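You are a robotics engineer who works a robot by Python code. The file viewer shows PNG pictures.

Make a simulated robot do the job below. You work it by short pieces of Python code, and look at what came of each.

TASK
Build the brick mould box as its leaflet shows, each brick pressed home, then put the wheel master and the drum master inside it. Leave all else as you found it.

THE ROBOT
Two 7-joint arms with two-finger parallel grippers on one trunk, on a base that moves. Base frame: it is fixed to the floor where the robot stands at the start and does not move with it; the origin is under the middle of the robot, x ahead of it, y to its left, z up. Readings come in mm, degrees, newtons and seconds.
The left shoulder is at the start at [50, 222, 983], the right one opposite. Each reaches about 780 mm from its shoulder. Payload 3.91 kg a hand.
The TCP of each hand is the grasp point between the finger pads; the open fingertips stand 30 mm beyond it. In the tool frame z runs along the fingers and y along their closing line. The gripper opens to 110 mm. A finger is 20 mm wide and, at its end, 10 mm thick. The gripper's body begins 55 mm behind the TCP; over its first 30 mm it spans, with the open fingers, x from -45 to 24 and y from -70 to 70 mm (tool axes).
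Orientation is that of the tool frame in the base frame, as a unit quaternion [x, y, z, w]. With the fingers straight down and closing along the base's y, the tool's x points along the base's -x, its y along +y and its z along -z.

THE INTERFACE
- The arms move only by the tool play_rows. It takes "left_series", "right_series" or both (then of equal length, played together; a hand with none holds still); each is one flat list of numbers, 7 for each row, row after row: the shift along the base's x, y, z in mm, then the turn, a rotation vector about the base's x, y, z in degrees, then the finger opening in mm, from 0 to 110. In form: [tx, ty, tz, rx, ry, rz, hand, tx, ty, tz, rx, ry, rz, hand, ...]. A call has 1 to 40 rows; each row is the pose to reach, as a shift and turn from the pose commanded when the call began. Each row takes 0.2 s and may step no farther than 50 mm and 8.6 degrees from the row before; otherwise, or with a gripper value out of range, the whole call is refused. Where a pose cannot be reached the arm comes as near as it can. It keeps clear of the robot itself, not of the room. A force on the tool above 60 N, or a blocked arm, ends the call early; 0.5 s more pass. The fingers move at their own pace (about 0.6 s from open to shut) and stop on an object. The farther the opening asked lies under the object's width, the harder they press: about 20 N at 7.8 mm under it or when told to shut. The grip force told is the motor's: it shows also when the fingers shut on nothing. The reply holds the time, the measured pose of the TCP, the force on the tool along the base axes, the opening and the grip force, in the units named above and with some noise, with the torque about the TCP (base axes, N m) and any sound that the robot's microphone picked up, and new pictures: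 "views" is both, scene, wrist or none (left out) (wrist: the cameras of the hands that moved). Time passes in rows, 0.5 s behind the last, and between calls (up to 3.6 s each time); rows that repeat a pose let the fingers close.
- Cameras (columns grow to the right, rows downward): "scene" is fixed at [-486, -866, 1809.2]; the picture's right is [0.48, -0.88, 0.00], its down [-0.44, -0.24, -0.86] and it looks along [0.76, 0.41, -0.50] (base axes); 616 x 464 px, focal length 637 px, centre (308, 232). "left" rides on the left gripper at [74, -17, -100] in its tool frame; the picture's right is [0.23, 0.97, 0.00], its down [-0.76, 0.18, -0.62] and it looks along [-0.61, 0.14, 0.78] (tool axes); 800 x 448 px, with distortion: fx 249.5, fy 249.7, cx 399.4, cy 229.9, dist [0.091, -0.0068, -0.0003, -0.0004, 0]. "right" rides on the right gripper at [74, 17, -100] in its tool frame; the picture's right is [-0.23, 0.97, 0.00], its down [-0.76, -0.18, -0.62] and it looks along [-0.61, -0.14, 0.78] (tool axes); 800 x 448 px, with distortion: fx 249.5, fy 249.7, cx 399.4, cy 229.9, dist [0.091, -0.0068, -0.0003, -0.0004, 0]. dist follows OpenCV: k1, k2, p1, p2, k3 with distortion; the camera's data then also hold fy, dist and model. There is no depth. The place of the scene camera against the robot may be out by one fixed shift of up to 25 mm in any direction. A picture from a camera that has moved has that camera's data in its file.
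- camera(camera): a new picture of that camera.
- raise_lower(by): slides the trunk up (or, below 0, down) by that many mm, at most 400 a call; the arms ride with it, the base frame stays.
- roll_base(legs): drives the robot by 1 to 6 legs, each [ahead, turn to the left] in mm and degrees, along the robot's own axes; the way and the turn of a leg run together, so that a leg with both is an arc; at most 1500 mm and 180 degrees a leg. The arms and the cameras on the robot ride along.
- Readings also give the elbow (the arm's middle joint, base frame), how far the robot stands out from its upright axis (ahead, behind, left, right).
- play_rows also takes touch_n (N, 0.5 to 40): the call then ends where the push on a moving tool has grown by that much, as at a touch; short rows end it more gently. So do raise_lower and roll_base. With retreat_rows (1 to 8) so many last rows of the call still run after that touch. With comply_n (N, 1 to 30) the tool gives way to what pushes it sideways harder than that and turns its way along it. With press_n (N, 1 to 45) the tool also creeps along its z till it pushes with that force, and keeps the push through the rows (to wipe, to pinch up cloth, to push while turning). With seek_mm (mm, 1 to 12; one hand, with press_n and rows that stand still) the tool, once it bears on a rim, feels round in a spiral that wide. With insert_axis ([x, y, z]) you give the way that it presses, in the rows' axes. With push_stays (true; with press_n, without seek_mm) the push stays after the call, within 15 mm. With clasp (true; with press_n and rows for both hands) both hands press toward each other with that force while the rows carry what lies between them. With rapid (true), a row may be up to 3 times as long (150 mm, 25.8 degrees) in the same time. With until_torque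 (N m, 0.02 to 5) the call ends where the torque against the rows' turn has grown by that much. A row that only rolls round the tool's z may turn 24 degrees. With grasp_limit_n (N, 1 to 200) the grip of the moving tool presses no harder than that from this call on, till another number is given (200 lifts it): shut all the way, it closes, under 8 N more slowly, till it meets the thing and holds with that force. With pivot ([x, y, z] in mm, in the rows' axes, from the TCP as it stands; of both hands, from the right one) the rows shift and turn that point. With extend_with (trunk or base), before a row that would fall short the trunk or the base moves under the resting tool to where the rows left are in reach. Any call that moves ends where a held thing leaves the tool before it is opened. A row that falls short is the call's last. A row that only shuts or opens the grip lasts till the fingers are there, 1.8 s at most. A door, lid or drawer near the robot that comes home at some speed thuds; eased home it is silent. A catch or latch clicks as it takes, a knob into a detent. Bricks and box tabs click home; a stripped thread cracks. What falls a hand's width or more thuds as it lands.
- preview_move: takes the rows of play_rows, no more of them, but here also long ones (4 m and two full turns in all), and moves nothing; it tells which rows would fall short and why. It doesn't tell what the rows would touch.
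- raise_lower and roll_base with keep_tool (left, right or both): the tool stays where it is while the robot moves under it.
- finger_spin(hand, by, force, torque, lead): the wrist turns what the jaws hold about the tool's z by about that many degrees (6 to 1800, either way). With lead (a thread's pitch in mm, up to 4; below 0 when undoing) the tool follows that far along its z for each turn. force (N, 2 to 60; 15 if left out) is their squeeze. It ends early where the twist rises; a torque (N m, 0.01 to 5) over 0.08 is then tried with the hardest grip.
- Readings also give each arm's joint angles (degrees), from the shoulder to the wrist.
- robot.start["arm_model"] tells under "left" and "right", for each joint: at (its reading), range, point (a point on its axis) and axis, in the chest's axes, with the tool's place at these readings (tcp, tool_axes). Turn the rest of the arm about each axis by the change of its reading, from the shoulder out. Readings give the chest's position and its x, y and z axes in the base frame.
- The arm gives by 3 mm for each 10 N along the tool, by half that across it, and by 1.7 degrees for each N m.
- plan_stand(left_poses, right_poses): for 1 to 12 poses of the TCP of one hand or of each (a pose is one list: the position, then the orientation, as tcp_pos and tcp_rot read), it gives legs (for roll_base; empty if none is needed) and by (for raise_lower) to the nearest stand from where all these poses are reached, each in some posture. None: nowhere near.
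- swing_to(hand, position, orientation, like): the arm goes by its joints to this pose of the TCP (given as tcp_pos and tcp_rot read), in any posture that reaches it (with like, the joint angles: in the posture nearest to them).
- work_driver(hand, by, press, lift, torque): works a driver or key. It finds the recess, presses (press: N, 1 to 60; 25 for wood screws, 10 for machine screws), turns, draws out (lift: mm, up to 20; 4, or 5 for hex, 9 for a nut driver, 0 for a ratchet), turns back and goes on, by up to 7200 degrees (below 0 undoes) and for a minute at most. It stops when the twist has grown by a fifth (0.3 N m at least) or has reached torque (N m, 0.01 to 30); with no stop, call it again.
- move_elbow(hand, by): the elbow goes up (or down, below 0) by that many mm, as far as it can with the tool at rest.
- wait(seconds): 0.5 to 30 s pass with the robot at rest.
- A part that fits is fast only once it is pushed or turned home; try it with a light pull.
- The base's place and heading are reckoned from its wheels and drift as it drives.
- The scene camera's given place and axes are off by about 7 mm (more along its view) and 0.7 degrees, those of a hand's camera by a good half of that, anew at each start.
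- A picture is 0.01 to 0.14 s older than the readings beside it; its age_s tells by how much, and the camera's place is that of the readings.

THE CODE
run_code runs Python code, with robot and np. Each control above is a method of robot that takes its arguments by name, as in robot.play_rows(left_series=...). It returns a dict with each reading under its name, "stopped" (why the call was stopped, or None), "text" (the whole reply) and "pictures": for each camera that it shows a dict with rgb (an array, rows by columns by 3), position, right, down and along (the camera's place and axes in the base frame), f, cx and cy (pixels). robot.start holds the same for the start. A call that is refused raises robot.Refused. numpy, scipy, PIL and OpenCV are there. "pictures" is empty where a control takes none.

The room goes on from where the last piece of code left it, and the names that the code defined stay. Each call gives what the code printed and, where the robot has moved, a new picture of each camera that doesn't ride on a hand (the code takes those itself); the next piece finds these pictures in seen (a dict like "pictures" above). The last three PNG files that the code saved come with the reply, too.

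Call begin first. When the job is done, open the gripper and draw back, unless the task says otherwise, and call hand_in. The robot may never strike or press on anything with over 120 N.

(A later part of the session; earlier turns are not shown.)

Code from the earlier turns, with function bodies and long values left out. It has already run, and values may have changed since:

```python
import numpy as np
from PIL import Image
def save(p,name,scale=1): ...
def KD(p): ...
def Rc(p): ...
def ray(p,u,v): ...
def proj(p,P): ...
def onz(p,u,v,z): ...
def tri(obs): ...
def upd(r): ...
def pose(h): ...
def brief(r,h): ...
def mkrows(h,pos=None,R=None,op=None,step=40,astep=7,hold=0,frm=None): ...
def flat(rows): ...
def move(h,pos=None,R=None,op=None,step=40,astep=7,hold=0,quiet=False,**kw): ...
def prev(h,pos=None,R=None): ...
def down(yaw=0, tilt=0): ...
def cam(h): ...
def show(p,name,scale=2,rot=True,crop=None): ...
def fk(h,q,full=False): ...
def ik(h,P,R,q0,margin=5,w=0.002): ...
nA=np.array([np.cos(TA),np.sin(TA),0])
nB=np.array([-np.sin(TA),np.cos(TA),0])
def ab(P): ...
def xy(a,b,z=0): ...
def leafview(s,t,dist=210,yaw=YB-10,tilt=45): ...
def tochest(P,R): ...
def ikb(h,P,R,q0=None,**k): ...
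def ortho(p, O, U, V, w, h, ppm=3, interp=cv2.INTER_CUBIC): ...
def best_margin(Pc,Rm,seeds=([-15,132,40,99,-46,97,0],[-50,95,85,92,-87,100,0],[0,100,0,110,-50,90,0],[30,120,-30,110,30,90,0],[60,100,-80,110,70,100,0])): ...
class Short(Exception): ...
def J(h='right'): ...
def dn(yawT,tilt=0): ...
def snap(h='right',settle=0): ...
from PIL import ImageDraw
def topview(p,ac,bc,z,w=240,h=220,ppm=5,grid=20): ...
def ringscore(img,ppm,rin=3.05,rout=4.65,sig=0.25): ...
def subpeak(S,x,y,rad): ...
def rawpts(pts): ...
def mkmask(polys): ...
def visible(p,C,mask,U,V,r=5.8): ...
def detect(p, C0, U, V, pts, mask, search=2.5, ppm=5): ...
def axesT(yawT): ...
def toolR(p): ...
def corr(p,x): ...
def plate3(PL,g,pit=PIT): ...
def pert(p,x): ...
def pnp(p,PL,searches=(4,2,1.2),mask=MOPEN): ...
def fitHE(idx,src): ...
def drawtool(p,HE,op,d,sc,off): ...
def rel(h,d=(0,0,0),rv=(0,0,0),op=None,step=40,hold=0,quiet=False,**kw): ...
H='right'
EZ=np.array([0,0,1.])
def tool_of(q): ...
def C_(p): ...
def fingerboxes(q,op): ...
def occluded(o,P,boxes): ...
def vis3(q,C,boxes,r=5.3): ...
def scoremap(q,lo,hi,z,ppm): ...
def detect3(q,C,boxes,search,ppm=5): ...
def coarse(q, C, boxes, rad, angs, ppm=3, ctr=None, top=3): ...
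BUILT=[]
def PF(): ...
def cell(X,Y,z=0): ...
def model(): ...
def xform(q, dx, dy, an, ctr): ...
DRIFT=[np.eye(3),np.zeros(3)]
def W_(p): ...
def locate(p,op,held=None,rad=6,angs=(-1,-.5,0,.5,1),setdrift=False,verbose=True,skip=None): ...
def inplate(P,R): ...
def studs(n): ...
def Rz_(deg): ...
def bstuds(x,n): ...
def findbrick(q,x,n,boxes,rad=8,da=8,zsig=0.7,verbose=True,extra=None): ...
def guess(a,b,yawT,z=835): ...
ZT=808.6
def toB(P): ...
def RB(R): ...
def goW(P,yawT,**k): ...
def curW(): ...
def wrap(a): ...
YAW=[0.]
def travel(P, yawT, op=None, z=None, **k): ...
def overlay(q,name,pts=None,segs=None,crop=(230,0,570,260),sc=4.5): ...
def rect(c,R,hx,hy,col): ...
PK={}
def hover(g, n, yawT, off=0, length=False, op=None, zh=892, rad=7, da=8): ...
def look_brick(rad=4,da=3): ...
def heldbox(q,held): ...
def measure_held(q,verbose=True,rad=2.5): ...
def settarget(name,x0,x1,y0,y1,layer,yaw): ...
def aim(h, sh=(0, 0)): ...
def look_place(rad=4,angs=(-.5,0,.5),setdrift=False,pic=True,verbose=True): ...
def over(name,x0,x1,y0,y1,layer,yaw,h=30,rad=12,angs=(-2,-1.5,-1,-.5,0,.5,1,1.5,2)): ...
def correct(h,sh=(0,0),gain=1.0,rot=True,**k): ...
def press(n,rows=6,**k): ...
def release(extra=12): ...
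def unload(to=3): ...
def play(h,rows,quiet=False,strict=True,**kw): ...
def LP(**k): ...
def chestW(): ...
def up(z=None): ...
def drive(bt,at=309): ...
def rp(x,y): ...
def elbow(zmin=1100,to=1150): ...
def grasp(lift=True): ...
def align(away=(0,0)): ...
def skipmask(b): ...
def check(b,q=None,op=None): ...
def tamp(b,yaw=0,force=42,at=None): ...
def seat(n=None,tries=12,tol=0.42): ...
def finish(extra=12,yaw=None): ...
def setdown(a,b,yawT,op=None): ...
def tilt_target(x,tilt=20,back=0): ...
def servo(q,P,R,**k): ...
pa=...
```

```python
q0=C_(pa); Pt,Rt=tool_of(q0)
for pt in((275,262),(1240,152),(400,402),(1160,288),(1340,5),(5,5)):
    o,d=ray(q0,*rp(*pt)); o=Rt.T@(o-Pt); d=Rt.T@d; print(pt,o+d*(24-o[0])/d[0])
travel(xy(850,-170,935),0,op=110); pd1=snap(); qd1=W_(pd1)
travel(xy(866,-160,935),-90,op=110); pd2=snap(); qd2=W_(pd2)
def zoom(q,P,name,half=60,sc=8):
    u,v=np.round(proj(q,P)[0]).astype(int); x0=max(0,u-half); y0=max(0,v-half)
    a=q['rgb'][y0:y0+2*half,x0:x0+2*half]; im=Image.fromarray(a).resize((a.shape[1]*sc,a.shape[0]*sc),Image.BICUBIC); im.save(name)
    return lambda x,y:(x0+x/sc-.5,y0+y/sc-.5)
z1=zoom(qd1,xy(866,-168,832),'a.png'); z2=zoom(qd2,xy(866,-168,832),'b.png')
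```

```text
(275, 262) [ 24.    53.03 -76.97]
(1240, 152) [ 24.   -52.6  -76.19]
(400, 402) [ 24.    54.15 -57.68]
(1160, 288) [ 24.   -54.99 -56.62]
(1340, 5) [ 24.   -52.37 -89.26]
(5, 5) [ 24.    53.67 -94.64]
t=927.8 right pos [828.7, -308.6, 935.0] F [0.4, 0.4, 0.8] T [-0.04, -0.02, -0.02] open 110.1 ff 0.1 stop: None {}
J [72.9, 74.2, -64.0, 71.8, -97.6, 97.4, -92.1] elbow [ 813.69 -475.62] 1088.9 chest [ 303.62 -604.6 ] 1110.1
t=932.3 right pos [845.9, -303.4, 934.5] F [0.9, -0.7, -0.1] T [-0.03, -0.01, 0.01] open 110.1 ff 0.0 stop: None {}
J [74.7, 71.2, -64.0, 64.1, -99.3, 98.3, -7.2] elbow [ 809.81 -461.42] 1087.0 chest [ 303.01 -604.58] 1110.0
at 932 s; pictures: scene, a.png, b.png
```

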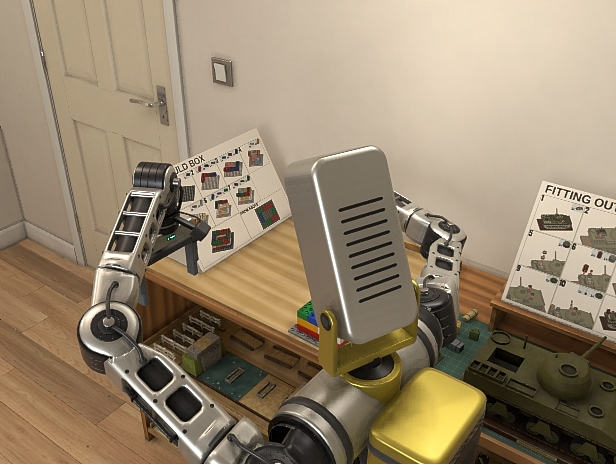

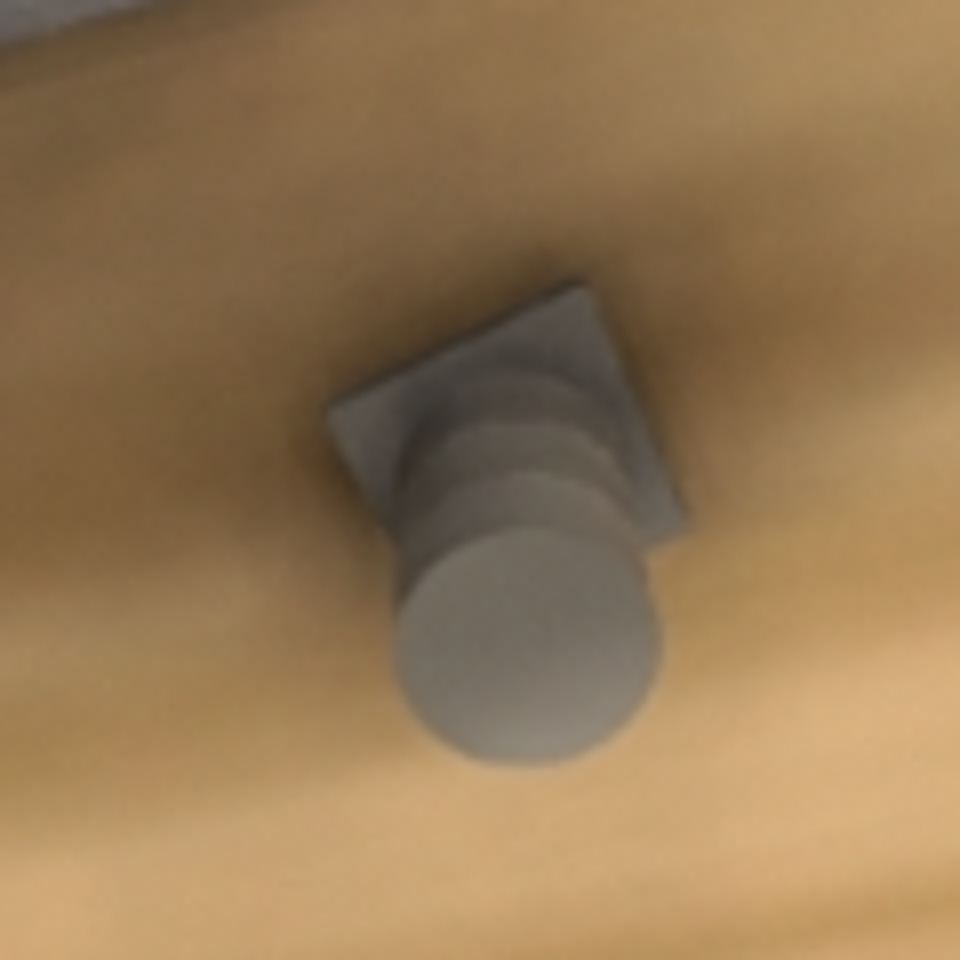

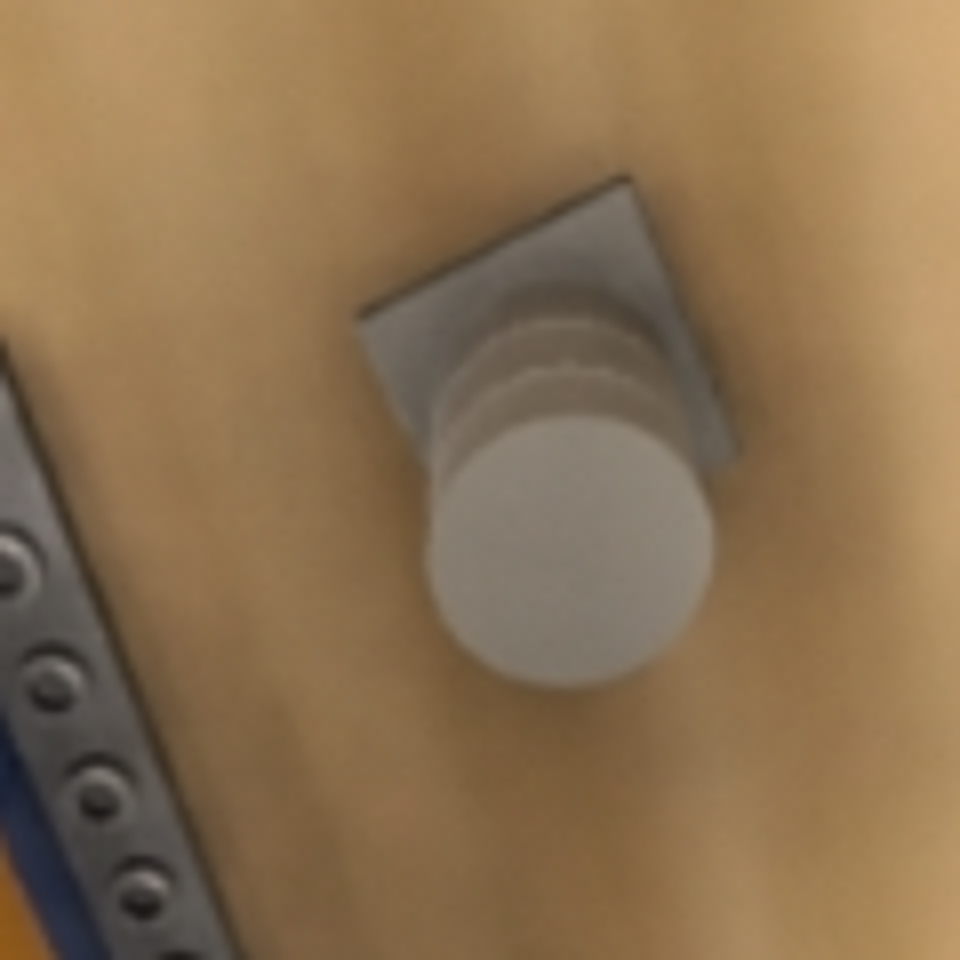

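```python
X,e=tri([(qd1,*z1(529,648)),(qd2,*z2(570,551))]); print('top',ab(X),X[2],e); DT=X
print('dia',np.linalg.norm(onz(qd1,*z1(395,648),X[2])-onz(qd1,*z1(663,645),X[2])),np.linalg.norm(onz(qd2,*z2(427,555),X[2])-onz(qd2,*z2(714,548),X[2])))
for q,z,pts in((qd1,z1,[(328,415),(585,287),(691,528)]),(qd2,z2,[(357,323),(631,180),(743,452)])):
    c=np.array([ab(onz(q,*z(*p),812.5)) for p in pts]); print(c,(c[0]+c[2])/2,np.linalg.norm(np.diff(c,axis=0),axis=1),np.degrees(np.arctan2(*np.diff(c,axis=0)[:,::-1].T)))
travel(xy(900,-400,975),0,op=110); elbow()
drive(-60,at=308); J()
travel(xy(1010,150,950),0); pw1=snap(); qw1=W_(pw1); show(pw1,'a.png')
```

```text
top [ 874.1  -166.19] 856.040979100574 [array([-0.2,  0.2]), array([-0.2, -0.2])]
dia 27.90418914687532 28.137155585347447
[[ 862.14 -185.89]
 [ 854.41 -153.59]
 [ 886.4  -146.03]] [ 874.27 -165.96] [33.21 32.87] [103.46  13.3 ]
[[ 854.31 -154.35]
 [ 886.7  -146.64]
 [ 894.62 -178.79]] [ 874.47 -166.57] [33.29 33.12] [ 13.39 -76.16]
t=937.0 right pos [832.6, -546.2, 976.3] F [0.4, 0.1, 0.6] T [-0.03, -0.04, 0.0] open 110.1 ff 0.1 stop: None {}
J [78.8, 118.7, -73.3, 102.0, -83.4, 95.5, -103.6] elbow [ 796.   -693.68] 1133.4 chest [ 304.24 -605.42] 1106.7
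drove [[556.8061378967836, 0]] None (array([300.97, -45.25]), np.float64(91.22724457599584))
J [78.8, 118.7, -73.3, 102.0, -83.4, 95.5, -103.6] elbow [ 812.86 -126.26] 1135.8 chest [323.43 -33.64] 1105.3
t=943.3 right pos [1049.1, -26.6, 952.4] F [0.2, -0.1, 0.6] T [-0.03, 0.01, 0.02] open 110.1 ff 0.1 stop: None {}
J [78.9, 108.4, -78.4, 67.3, -87.4, 92.5, -129.6] elbow [831.47 -80.39] 1128.3 chest [322.63 -34.46] 1109.7
at 943 s; pictures: scene, a.png
```

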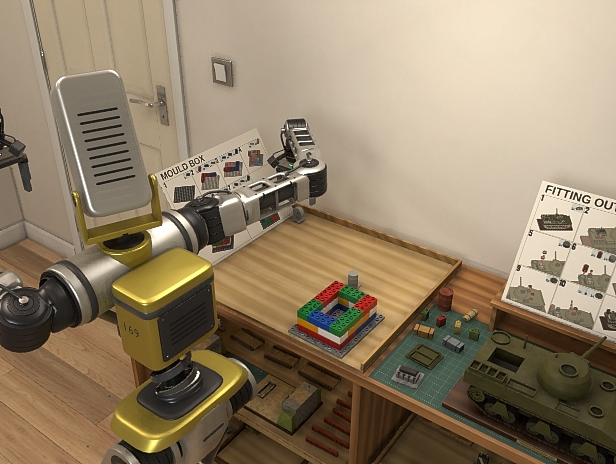

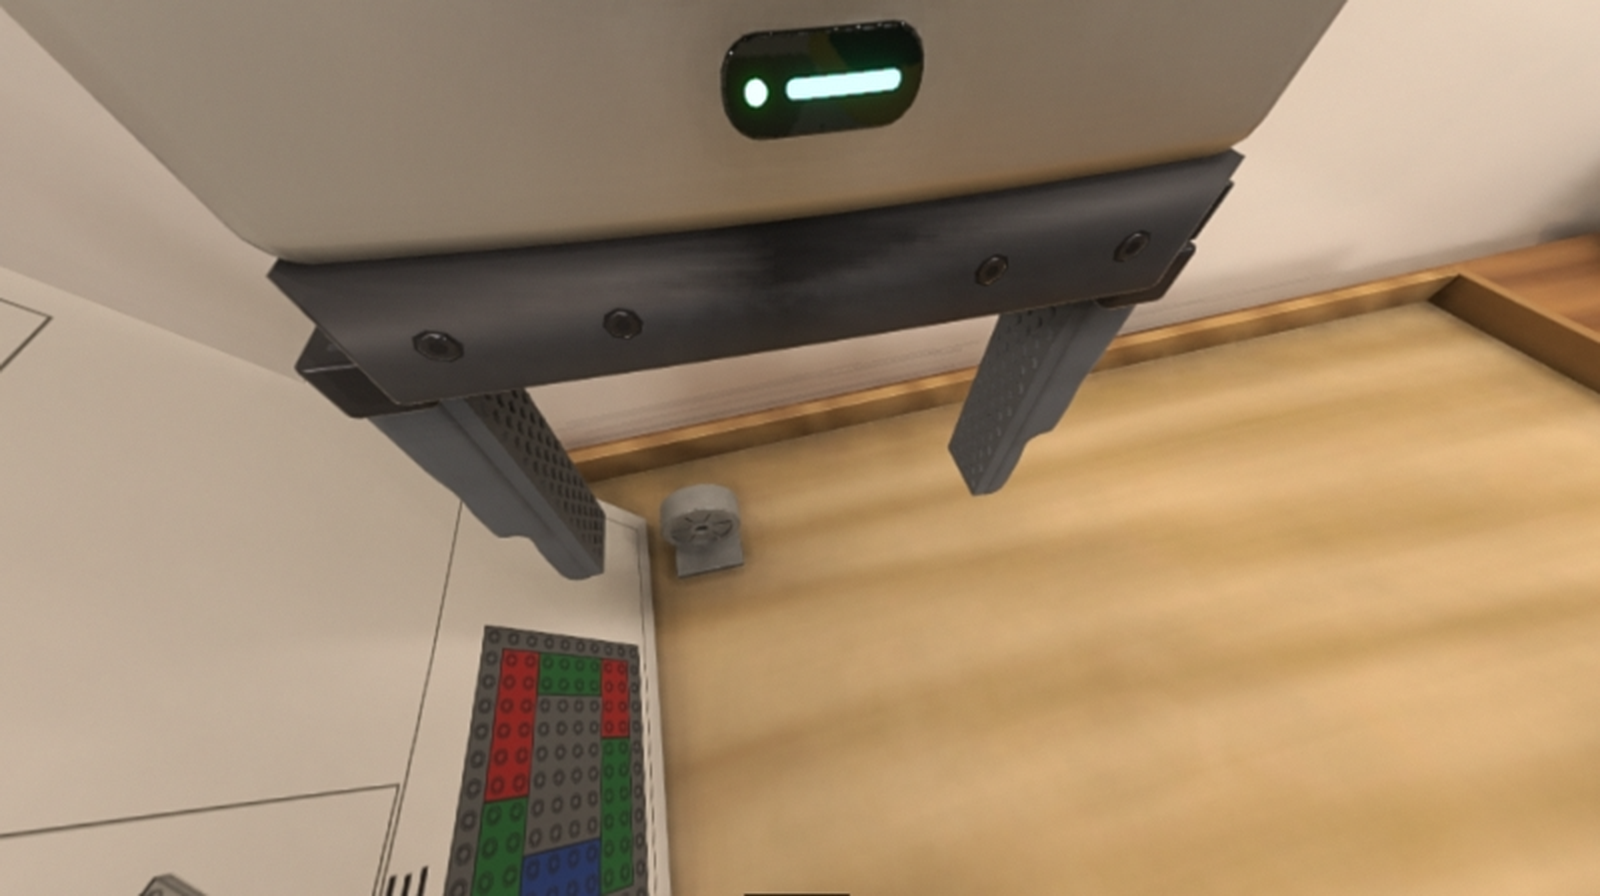

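```python
travel(xy(950,40,975),0,op=60)
travel(xy(950,40,975),-270); 
travel(xy(1050,140,930),-270); pw2=snap(); qw2=W_(pw2); show(pw2,'c.png')
Pw=onz(qw1,*rp(703,530),832); print(ab(Pw))
z1=zoom(qw1,Pw,'a.png',half=45,sc=10); z2=zoom(qw2,Pw,'b.png',half=45,sc=10)
```

```text
t=946.0 right pos [970.2, -123.8, 975.5] F [0.1, 0.3, 0.8] T [-0.04, 0.0, -0.01] open 60.2 ff 0.0 stop: None {}
J [80.8, 132.9, -78.8, 92.3, -83.7, 94.4, -128.3] elbow [ 768.66 -189.29] 1145.0 chest [322.38 -34.09] 1108.7
t=955.4 right pos [967.2, -122.1, 975.8] F [0.1, 1.0, -0.4] T [0.0, -0.02, -0.05] open 60.2 ff 0.1 stop: None {}
J [64.1, 135.7, -79.0, 93.3, -72.1, 81.5, 139.3] elbow [ 764.17 -178.7 ] 1199.7 chest [323.14 -34.49] 1110.6
t=957.6 right pos [1087.5, -43.6, 931.3] F [0.2, 0.2, 0.2] T [0.0, -0.01, -0.01] open 60.2 ff 0.1 stop: None {}
J [55.4, 104.2, -70.8, 52.0, -75.0, 83.4, 129.7] elbow [834.93 -49.83] 1143.3 chest [323.12 -34.39] 1109.8
[1057.51  186.06]
at 958 s; pictures: scene, c.png, a.png, b.png
```

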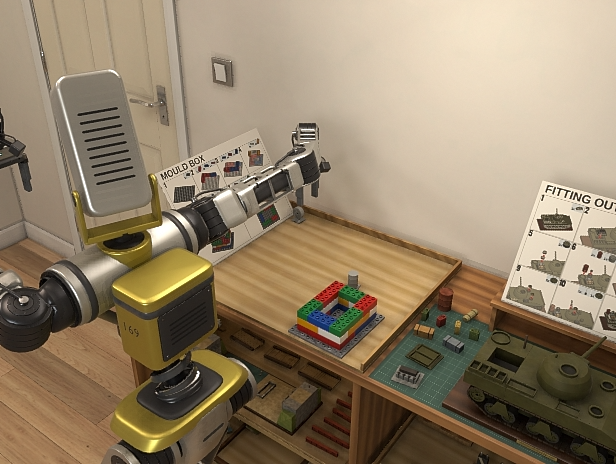

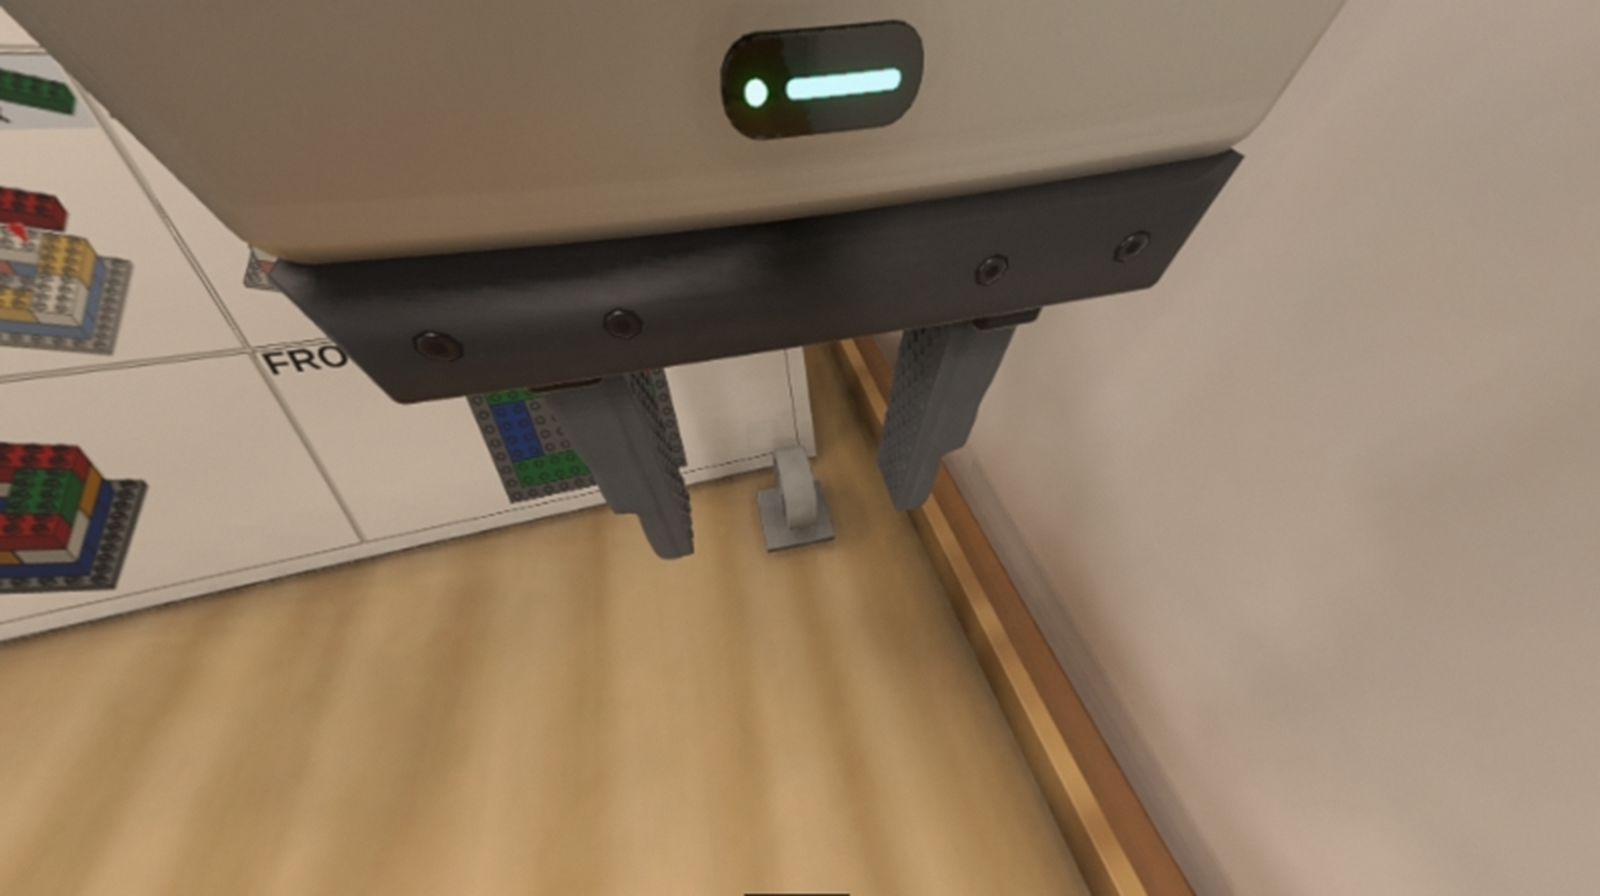

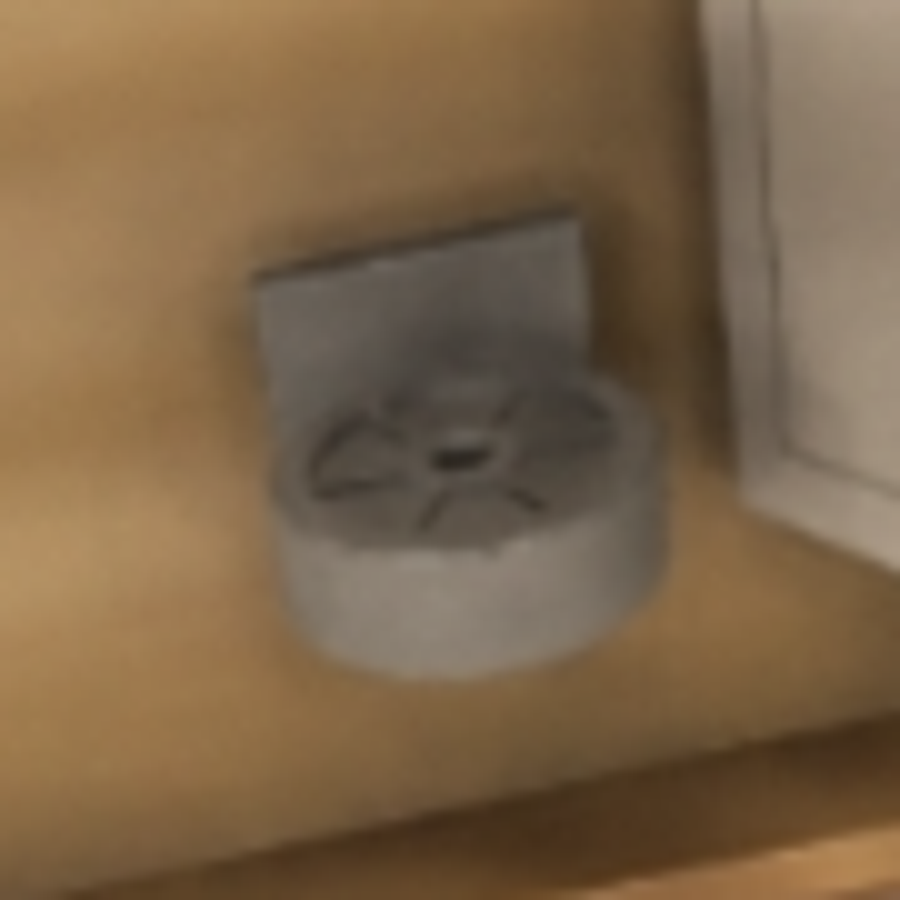

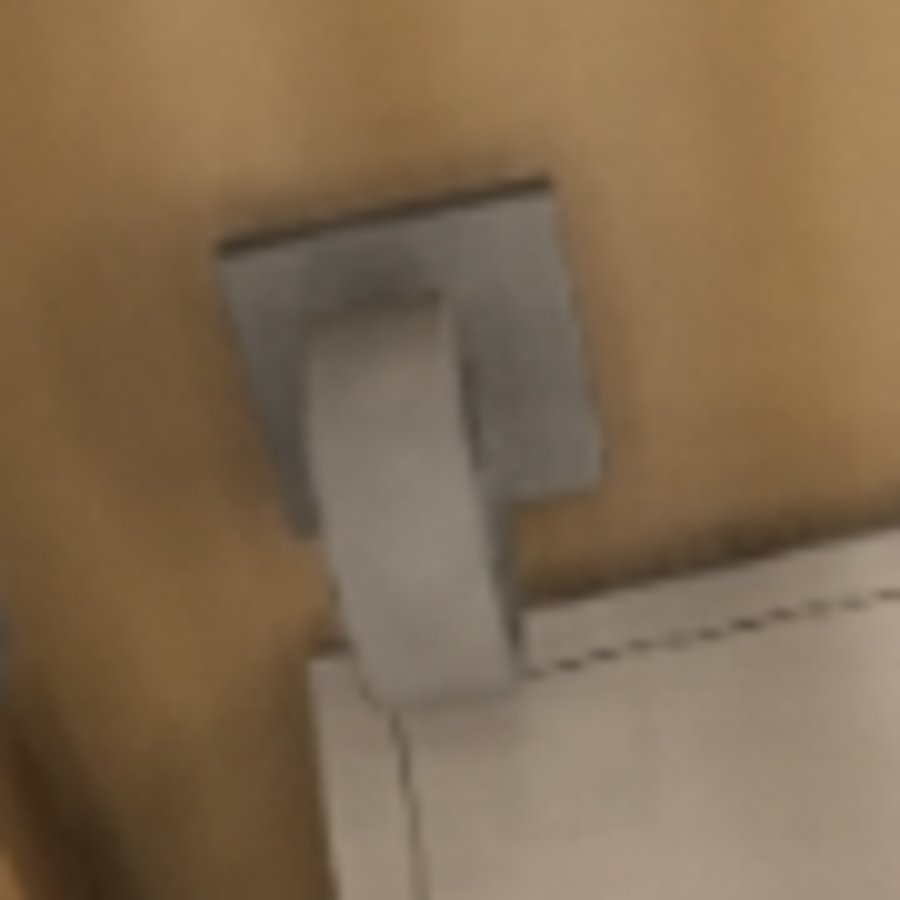

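```python
print(curW(), J())
```

```text
J [55.4, 104.2, -70.8, 52.0, -75.0, 83.4, 129.7] elbow [834.93 -49.83] 1143.3 chest [323.12 -34.39] 1109.8
(array([1059.99,   -3.24,  931.01]), np.float64(89.85056897034559)) None
at 958 s; pictures: none, as the robot has not moved
```

```python
def abz(P): return np.r_[ab(P),P[2]].round(1)
for nm,pts,z,q in(('q1',[(255,285),(580,220)],z1,qw1),('q2',[(220,260),(552,193),(603,483)],z2,qw2)):
    for x,y in pts: print(nm,(x,y),abz(onz(q,*z(x,y),ZT+4)))
print(abz(qw1['position']),abz(qw2['position']))
z1=zoom(qw1,xy(1062,185,830),'z1.png'); z2=zoom(qw2,xy(1062,185,830),'z2.png')
show(qw2,'w2.png')
```

```text
q1 (255, 285) [1044.7  169.6  812.6]
q1 (580, 220) [1045.4  202.6  812.6]
q2 (220, 260) [1077.8  170.3  812.6]
q2 (552, 193) [1044.6  170.6  812.6]
q2 (603, 483) [1045.3  203.9  812.6]
[ 932.2  165.1 1058.4] [1035.2   64.1 1037.9]
at 958 s; pictures: z1.png, z2.png, w2.png
```

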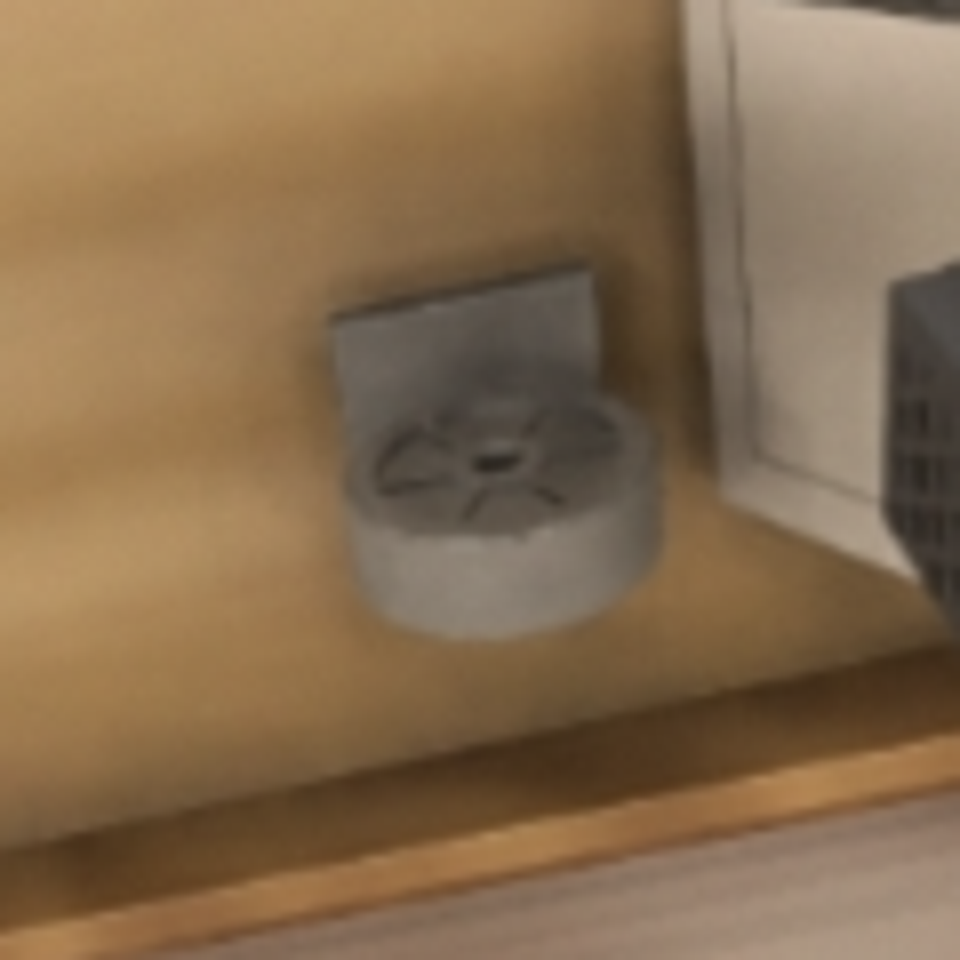

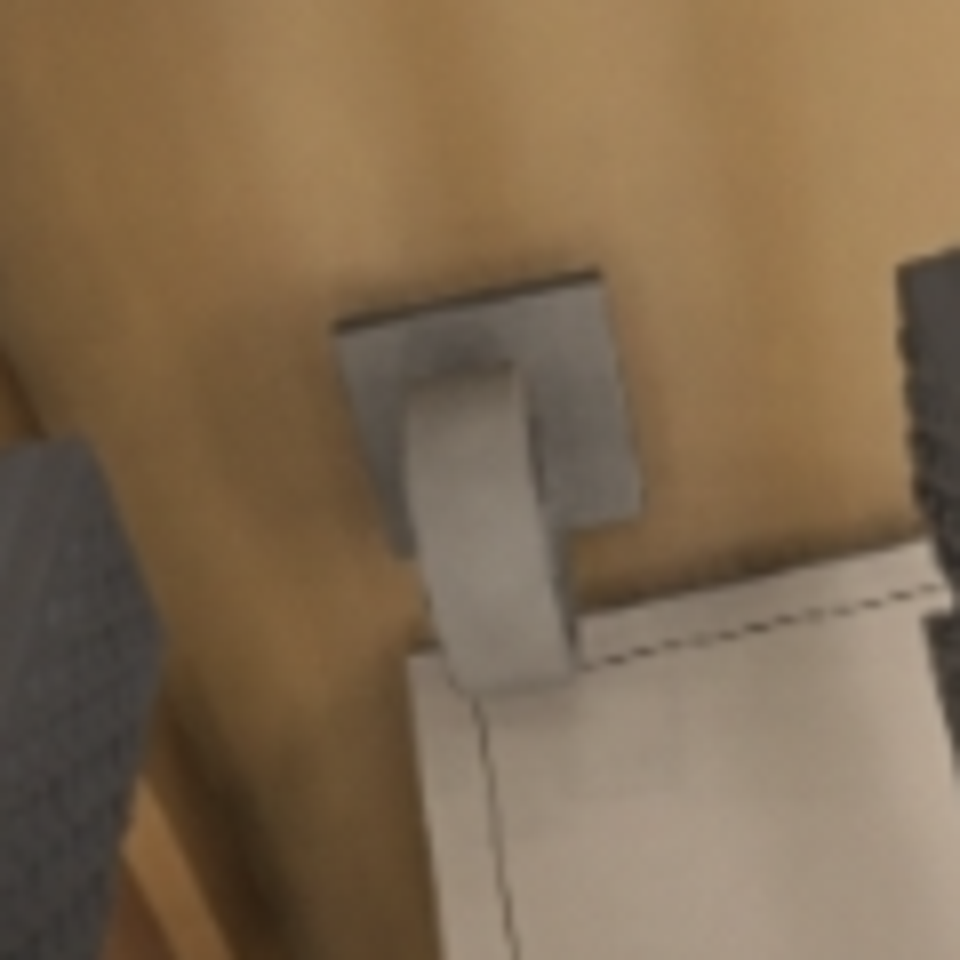

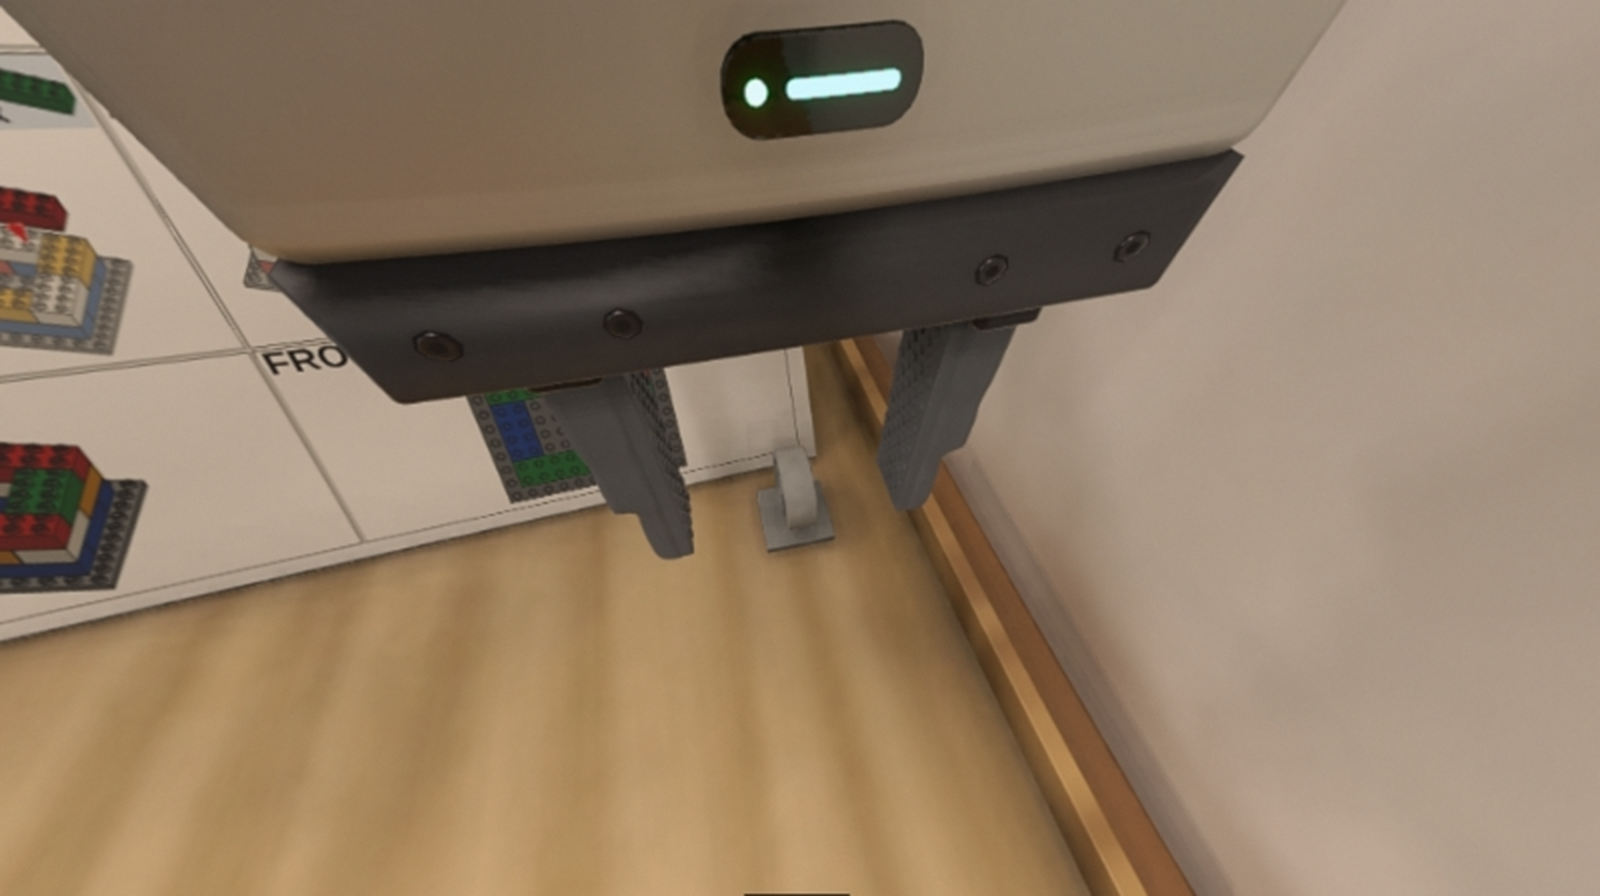

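```python
def ona(q,u,v,a):
    o,d=ray(q,u,v); t=(a-ab(o)[0])/(d@nA); return o+d*t
def onb(q,u,v,b):
    o,d=ray(q,u,v); t=(b-ab(o)[1])/(d@nB); return o+d*t
for th in (12,14):
    print(th,[abz(ona(qw1,*z1(x,y),1061.5-th/2)) for x,y in[(495,460),(345,485),(660,440),(490,535)]], abz(ona(qw1,*z1(490,637),1061.5+th/2)))
for zz in (845,850,855): print(zz,[abz(onz(qw2,*z2(x,y),zz)) for x,y in[(432,620),(558,600)]])
def wheelpts(c,D,th,zc):
    t=np.linspace(0,2*np.pi,60); L=[]
    for s in(-1,1): L.append(np.array([xy(c[0]+s*th/2,c[1]+D/2*np.cos(u),zc+D/2*np.sin(u)) for u in t]))
    L.append(np.array([xy(c[0]+i*16.5,c[1]+j*16.5,ZT+4) for i,j in[(-1,-1),(1,-1),(1,1),(-1,1),(-1,-1)]]))
    return L
def drawz(q,zf,name,L,out):
    im=Image.open(name); d=ImageDraw.Draw(im); x0,y0=zf(0,0)
    for P in L:
        uv=(proj(q,P)-[x0,y0])*8; d.line([tuple(x) for x in uv],fill=(255,0,0))
    im.save(out)
L=wheelpts((1061.5,186.9),36,13,ZT+4+18+3)
drawz(qw1,z1,'z1.png',L,'o1.png'); drawz(qw2,z2,'z2.png',L,'o2.png')
```

```text
12 [array([1055.5,  185.9,  836.8]), array([1055.5,  167.6,  835.4]), array([1055.5,  204.9,  840.1]), array([1055.5,  182.8,  853.8])] [1067.5  181.2  856.7]
14 [array([1054.5,  185.8,  838.6]), array([1054.5,  167.6,  837.2]), array([1054.5,  204.6,  841.8]), array([1054.5,  182.7,  855.5])] [1068.5  181.3  855.2]
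845 [array([1070.4,  192.5,  845. ]), array([1055.4,  193. ,  845. ])]
850 [array([1069.5,  189.2,  850. ]), array([1054.9,  189.7,  850. ])]
855 [array([1068.6,  185.9,  855. ]), array([1054.4,  186.3,  855. ])]
at 958 s; pictures: o1.png, o2.png
```

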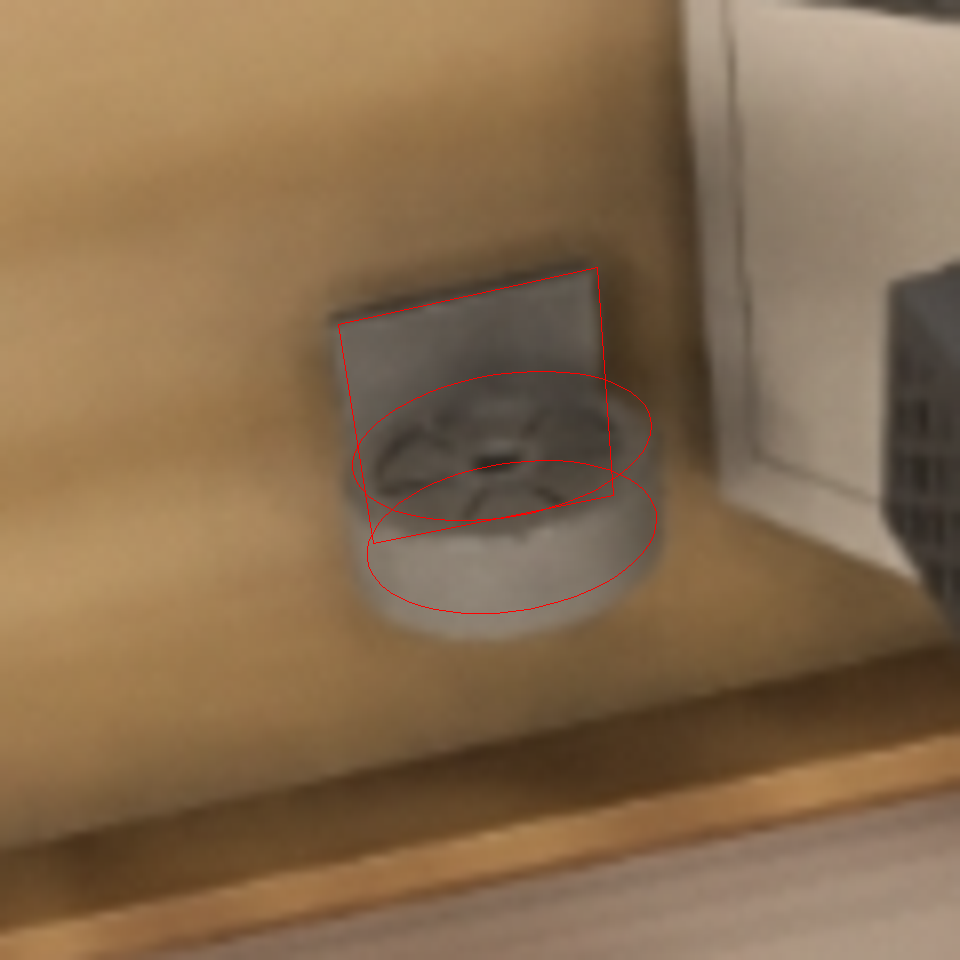

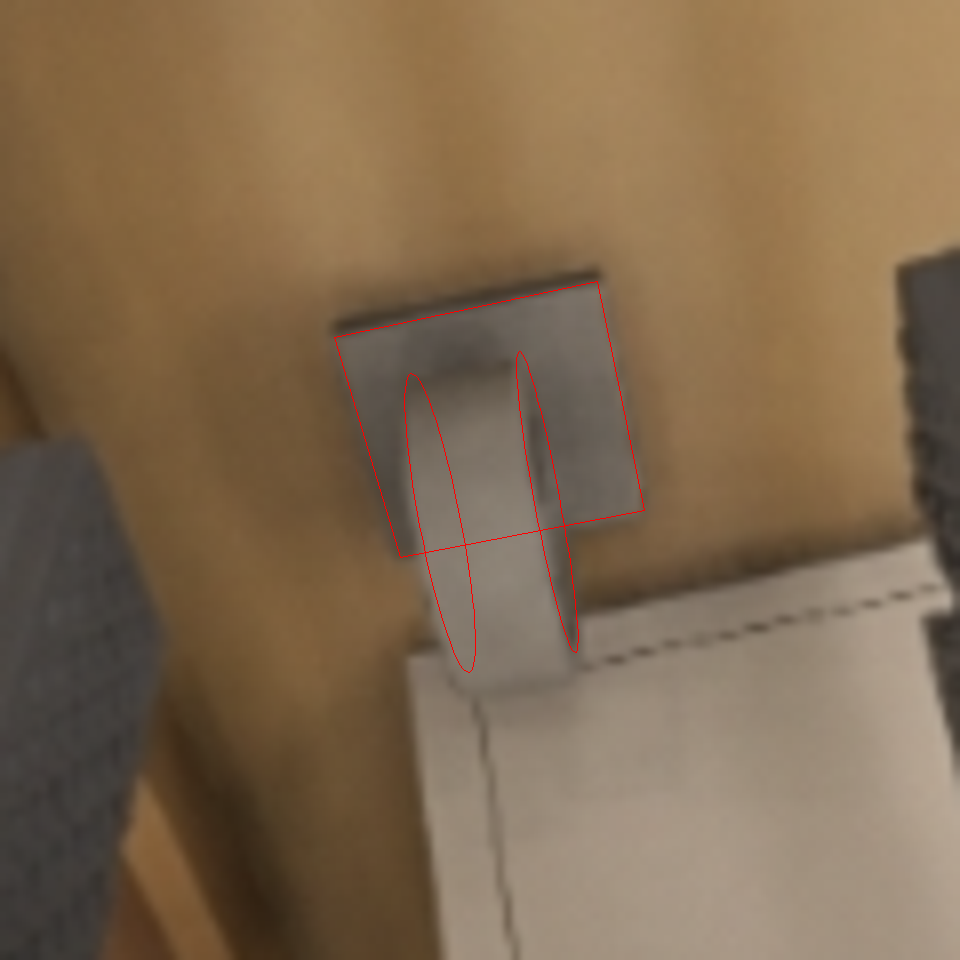

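```python
WH=np.array([1061.5,186.9]); yw=-270.9
servo(qw2,xy(WH[0],WH[1],915),RB(dn(yw)) if False else dn(yw),op=40,step=20,hold=2); YAW[0]=yw
J(); p=snap(settle=0.5); q=W_(p); print(abz(tool_of(q)[0]))
z3=zoom(q,xy(WH[0],WH[1],835),'z3.png'); L=wheelpts(WH,37,14,837.5); drawz(q,z3,'z3.png',L,'o3.png'); show(q,'w3.png'); qw3=q
```

```text
servo [ 19.39  41.9  -15.95] [ 0.18  0.38 -0.84]
t=958.8 right pos [1106.0, -0.3, 914.7] F [-0.1, 0.3, -0.4] T [0.02, -0.01, 0.0] open 40.5 ff 0.0 stop: None {}
J [55.8, 91.1, -59.2, 36.6, -86.7, 88.6, 127.4] elbow [847.96   9.4 ] 1111.8 chest [323.04 -34.5 ] 1109.8
[1060.5  187.4  915.1]
at 959 s; pictures: scene, z3.png, o3.png, w3.png
```

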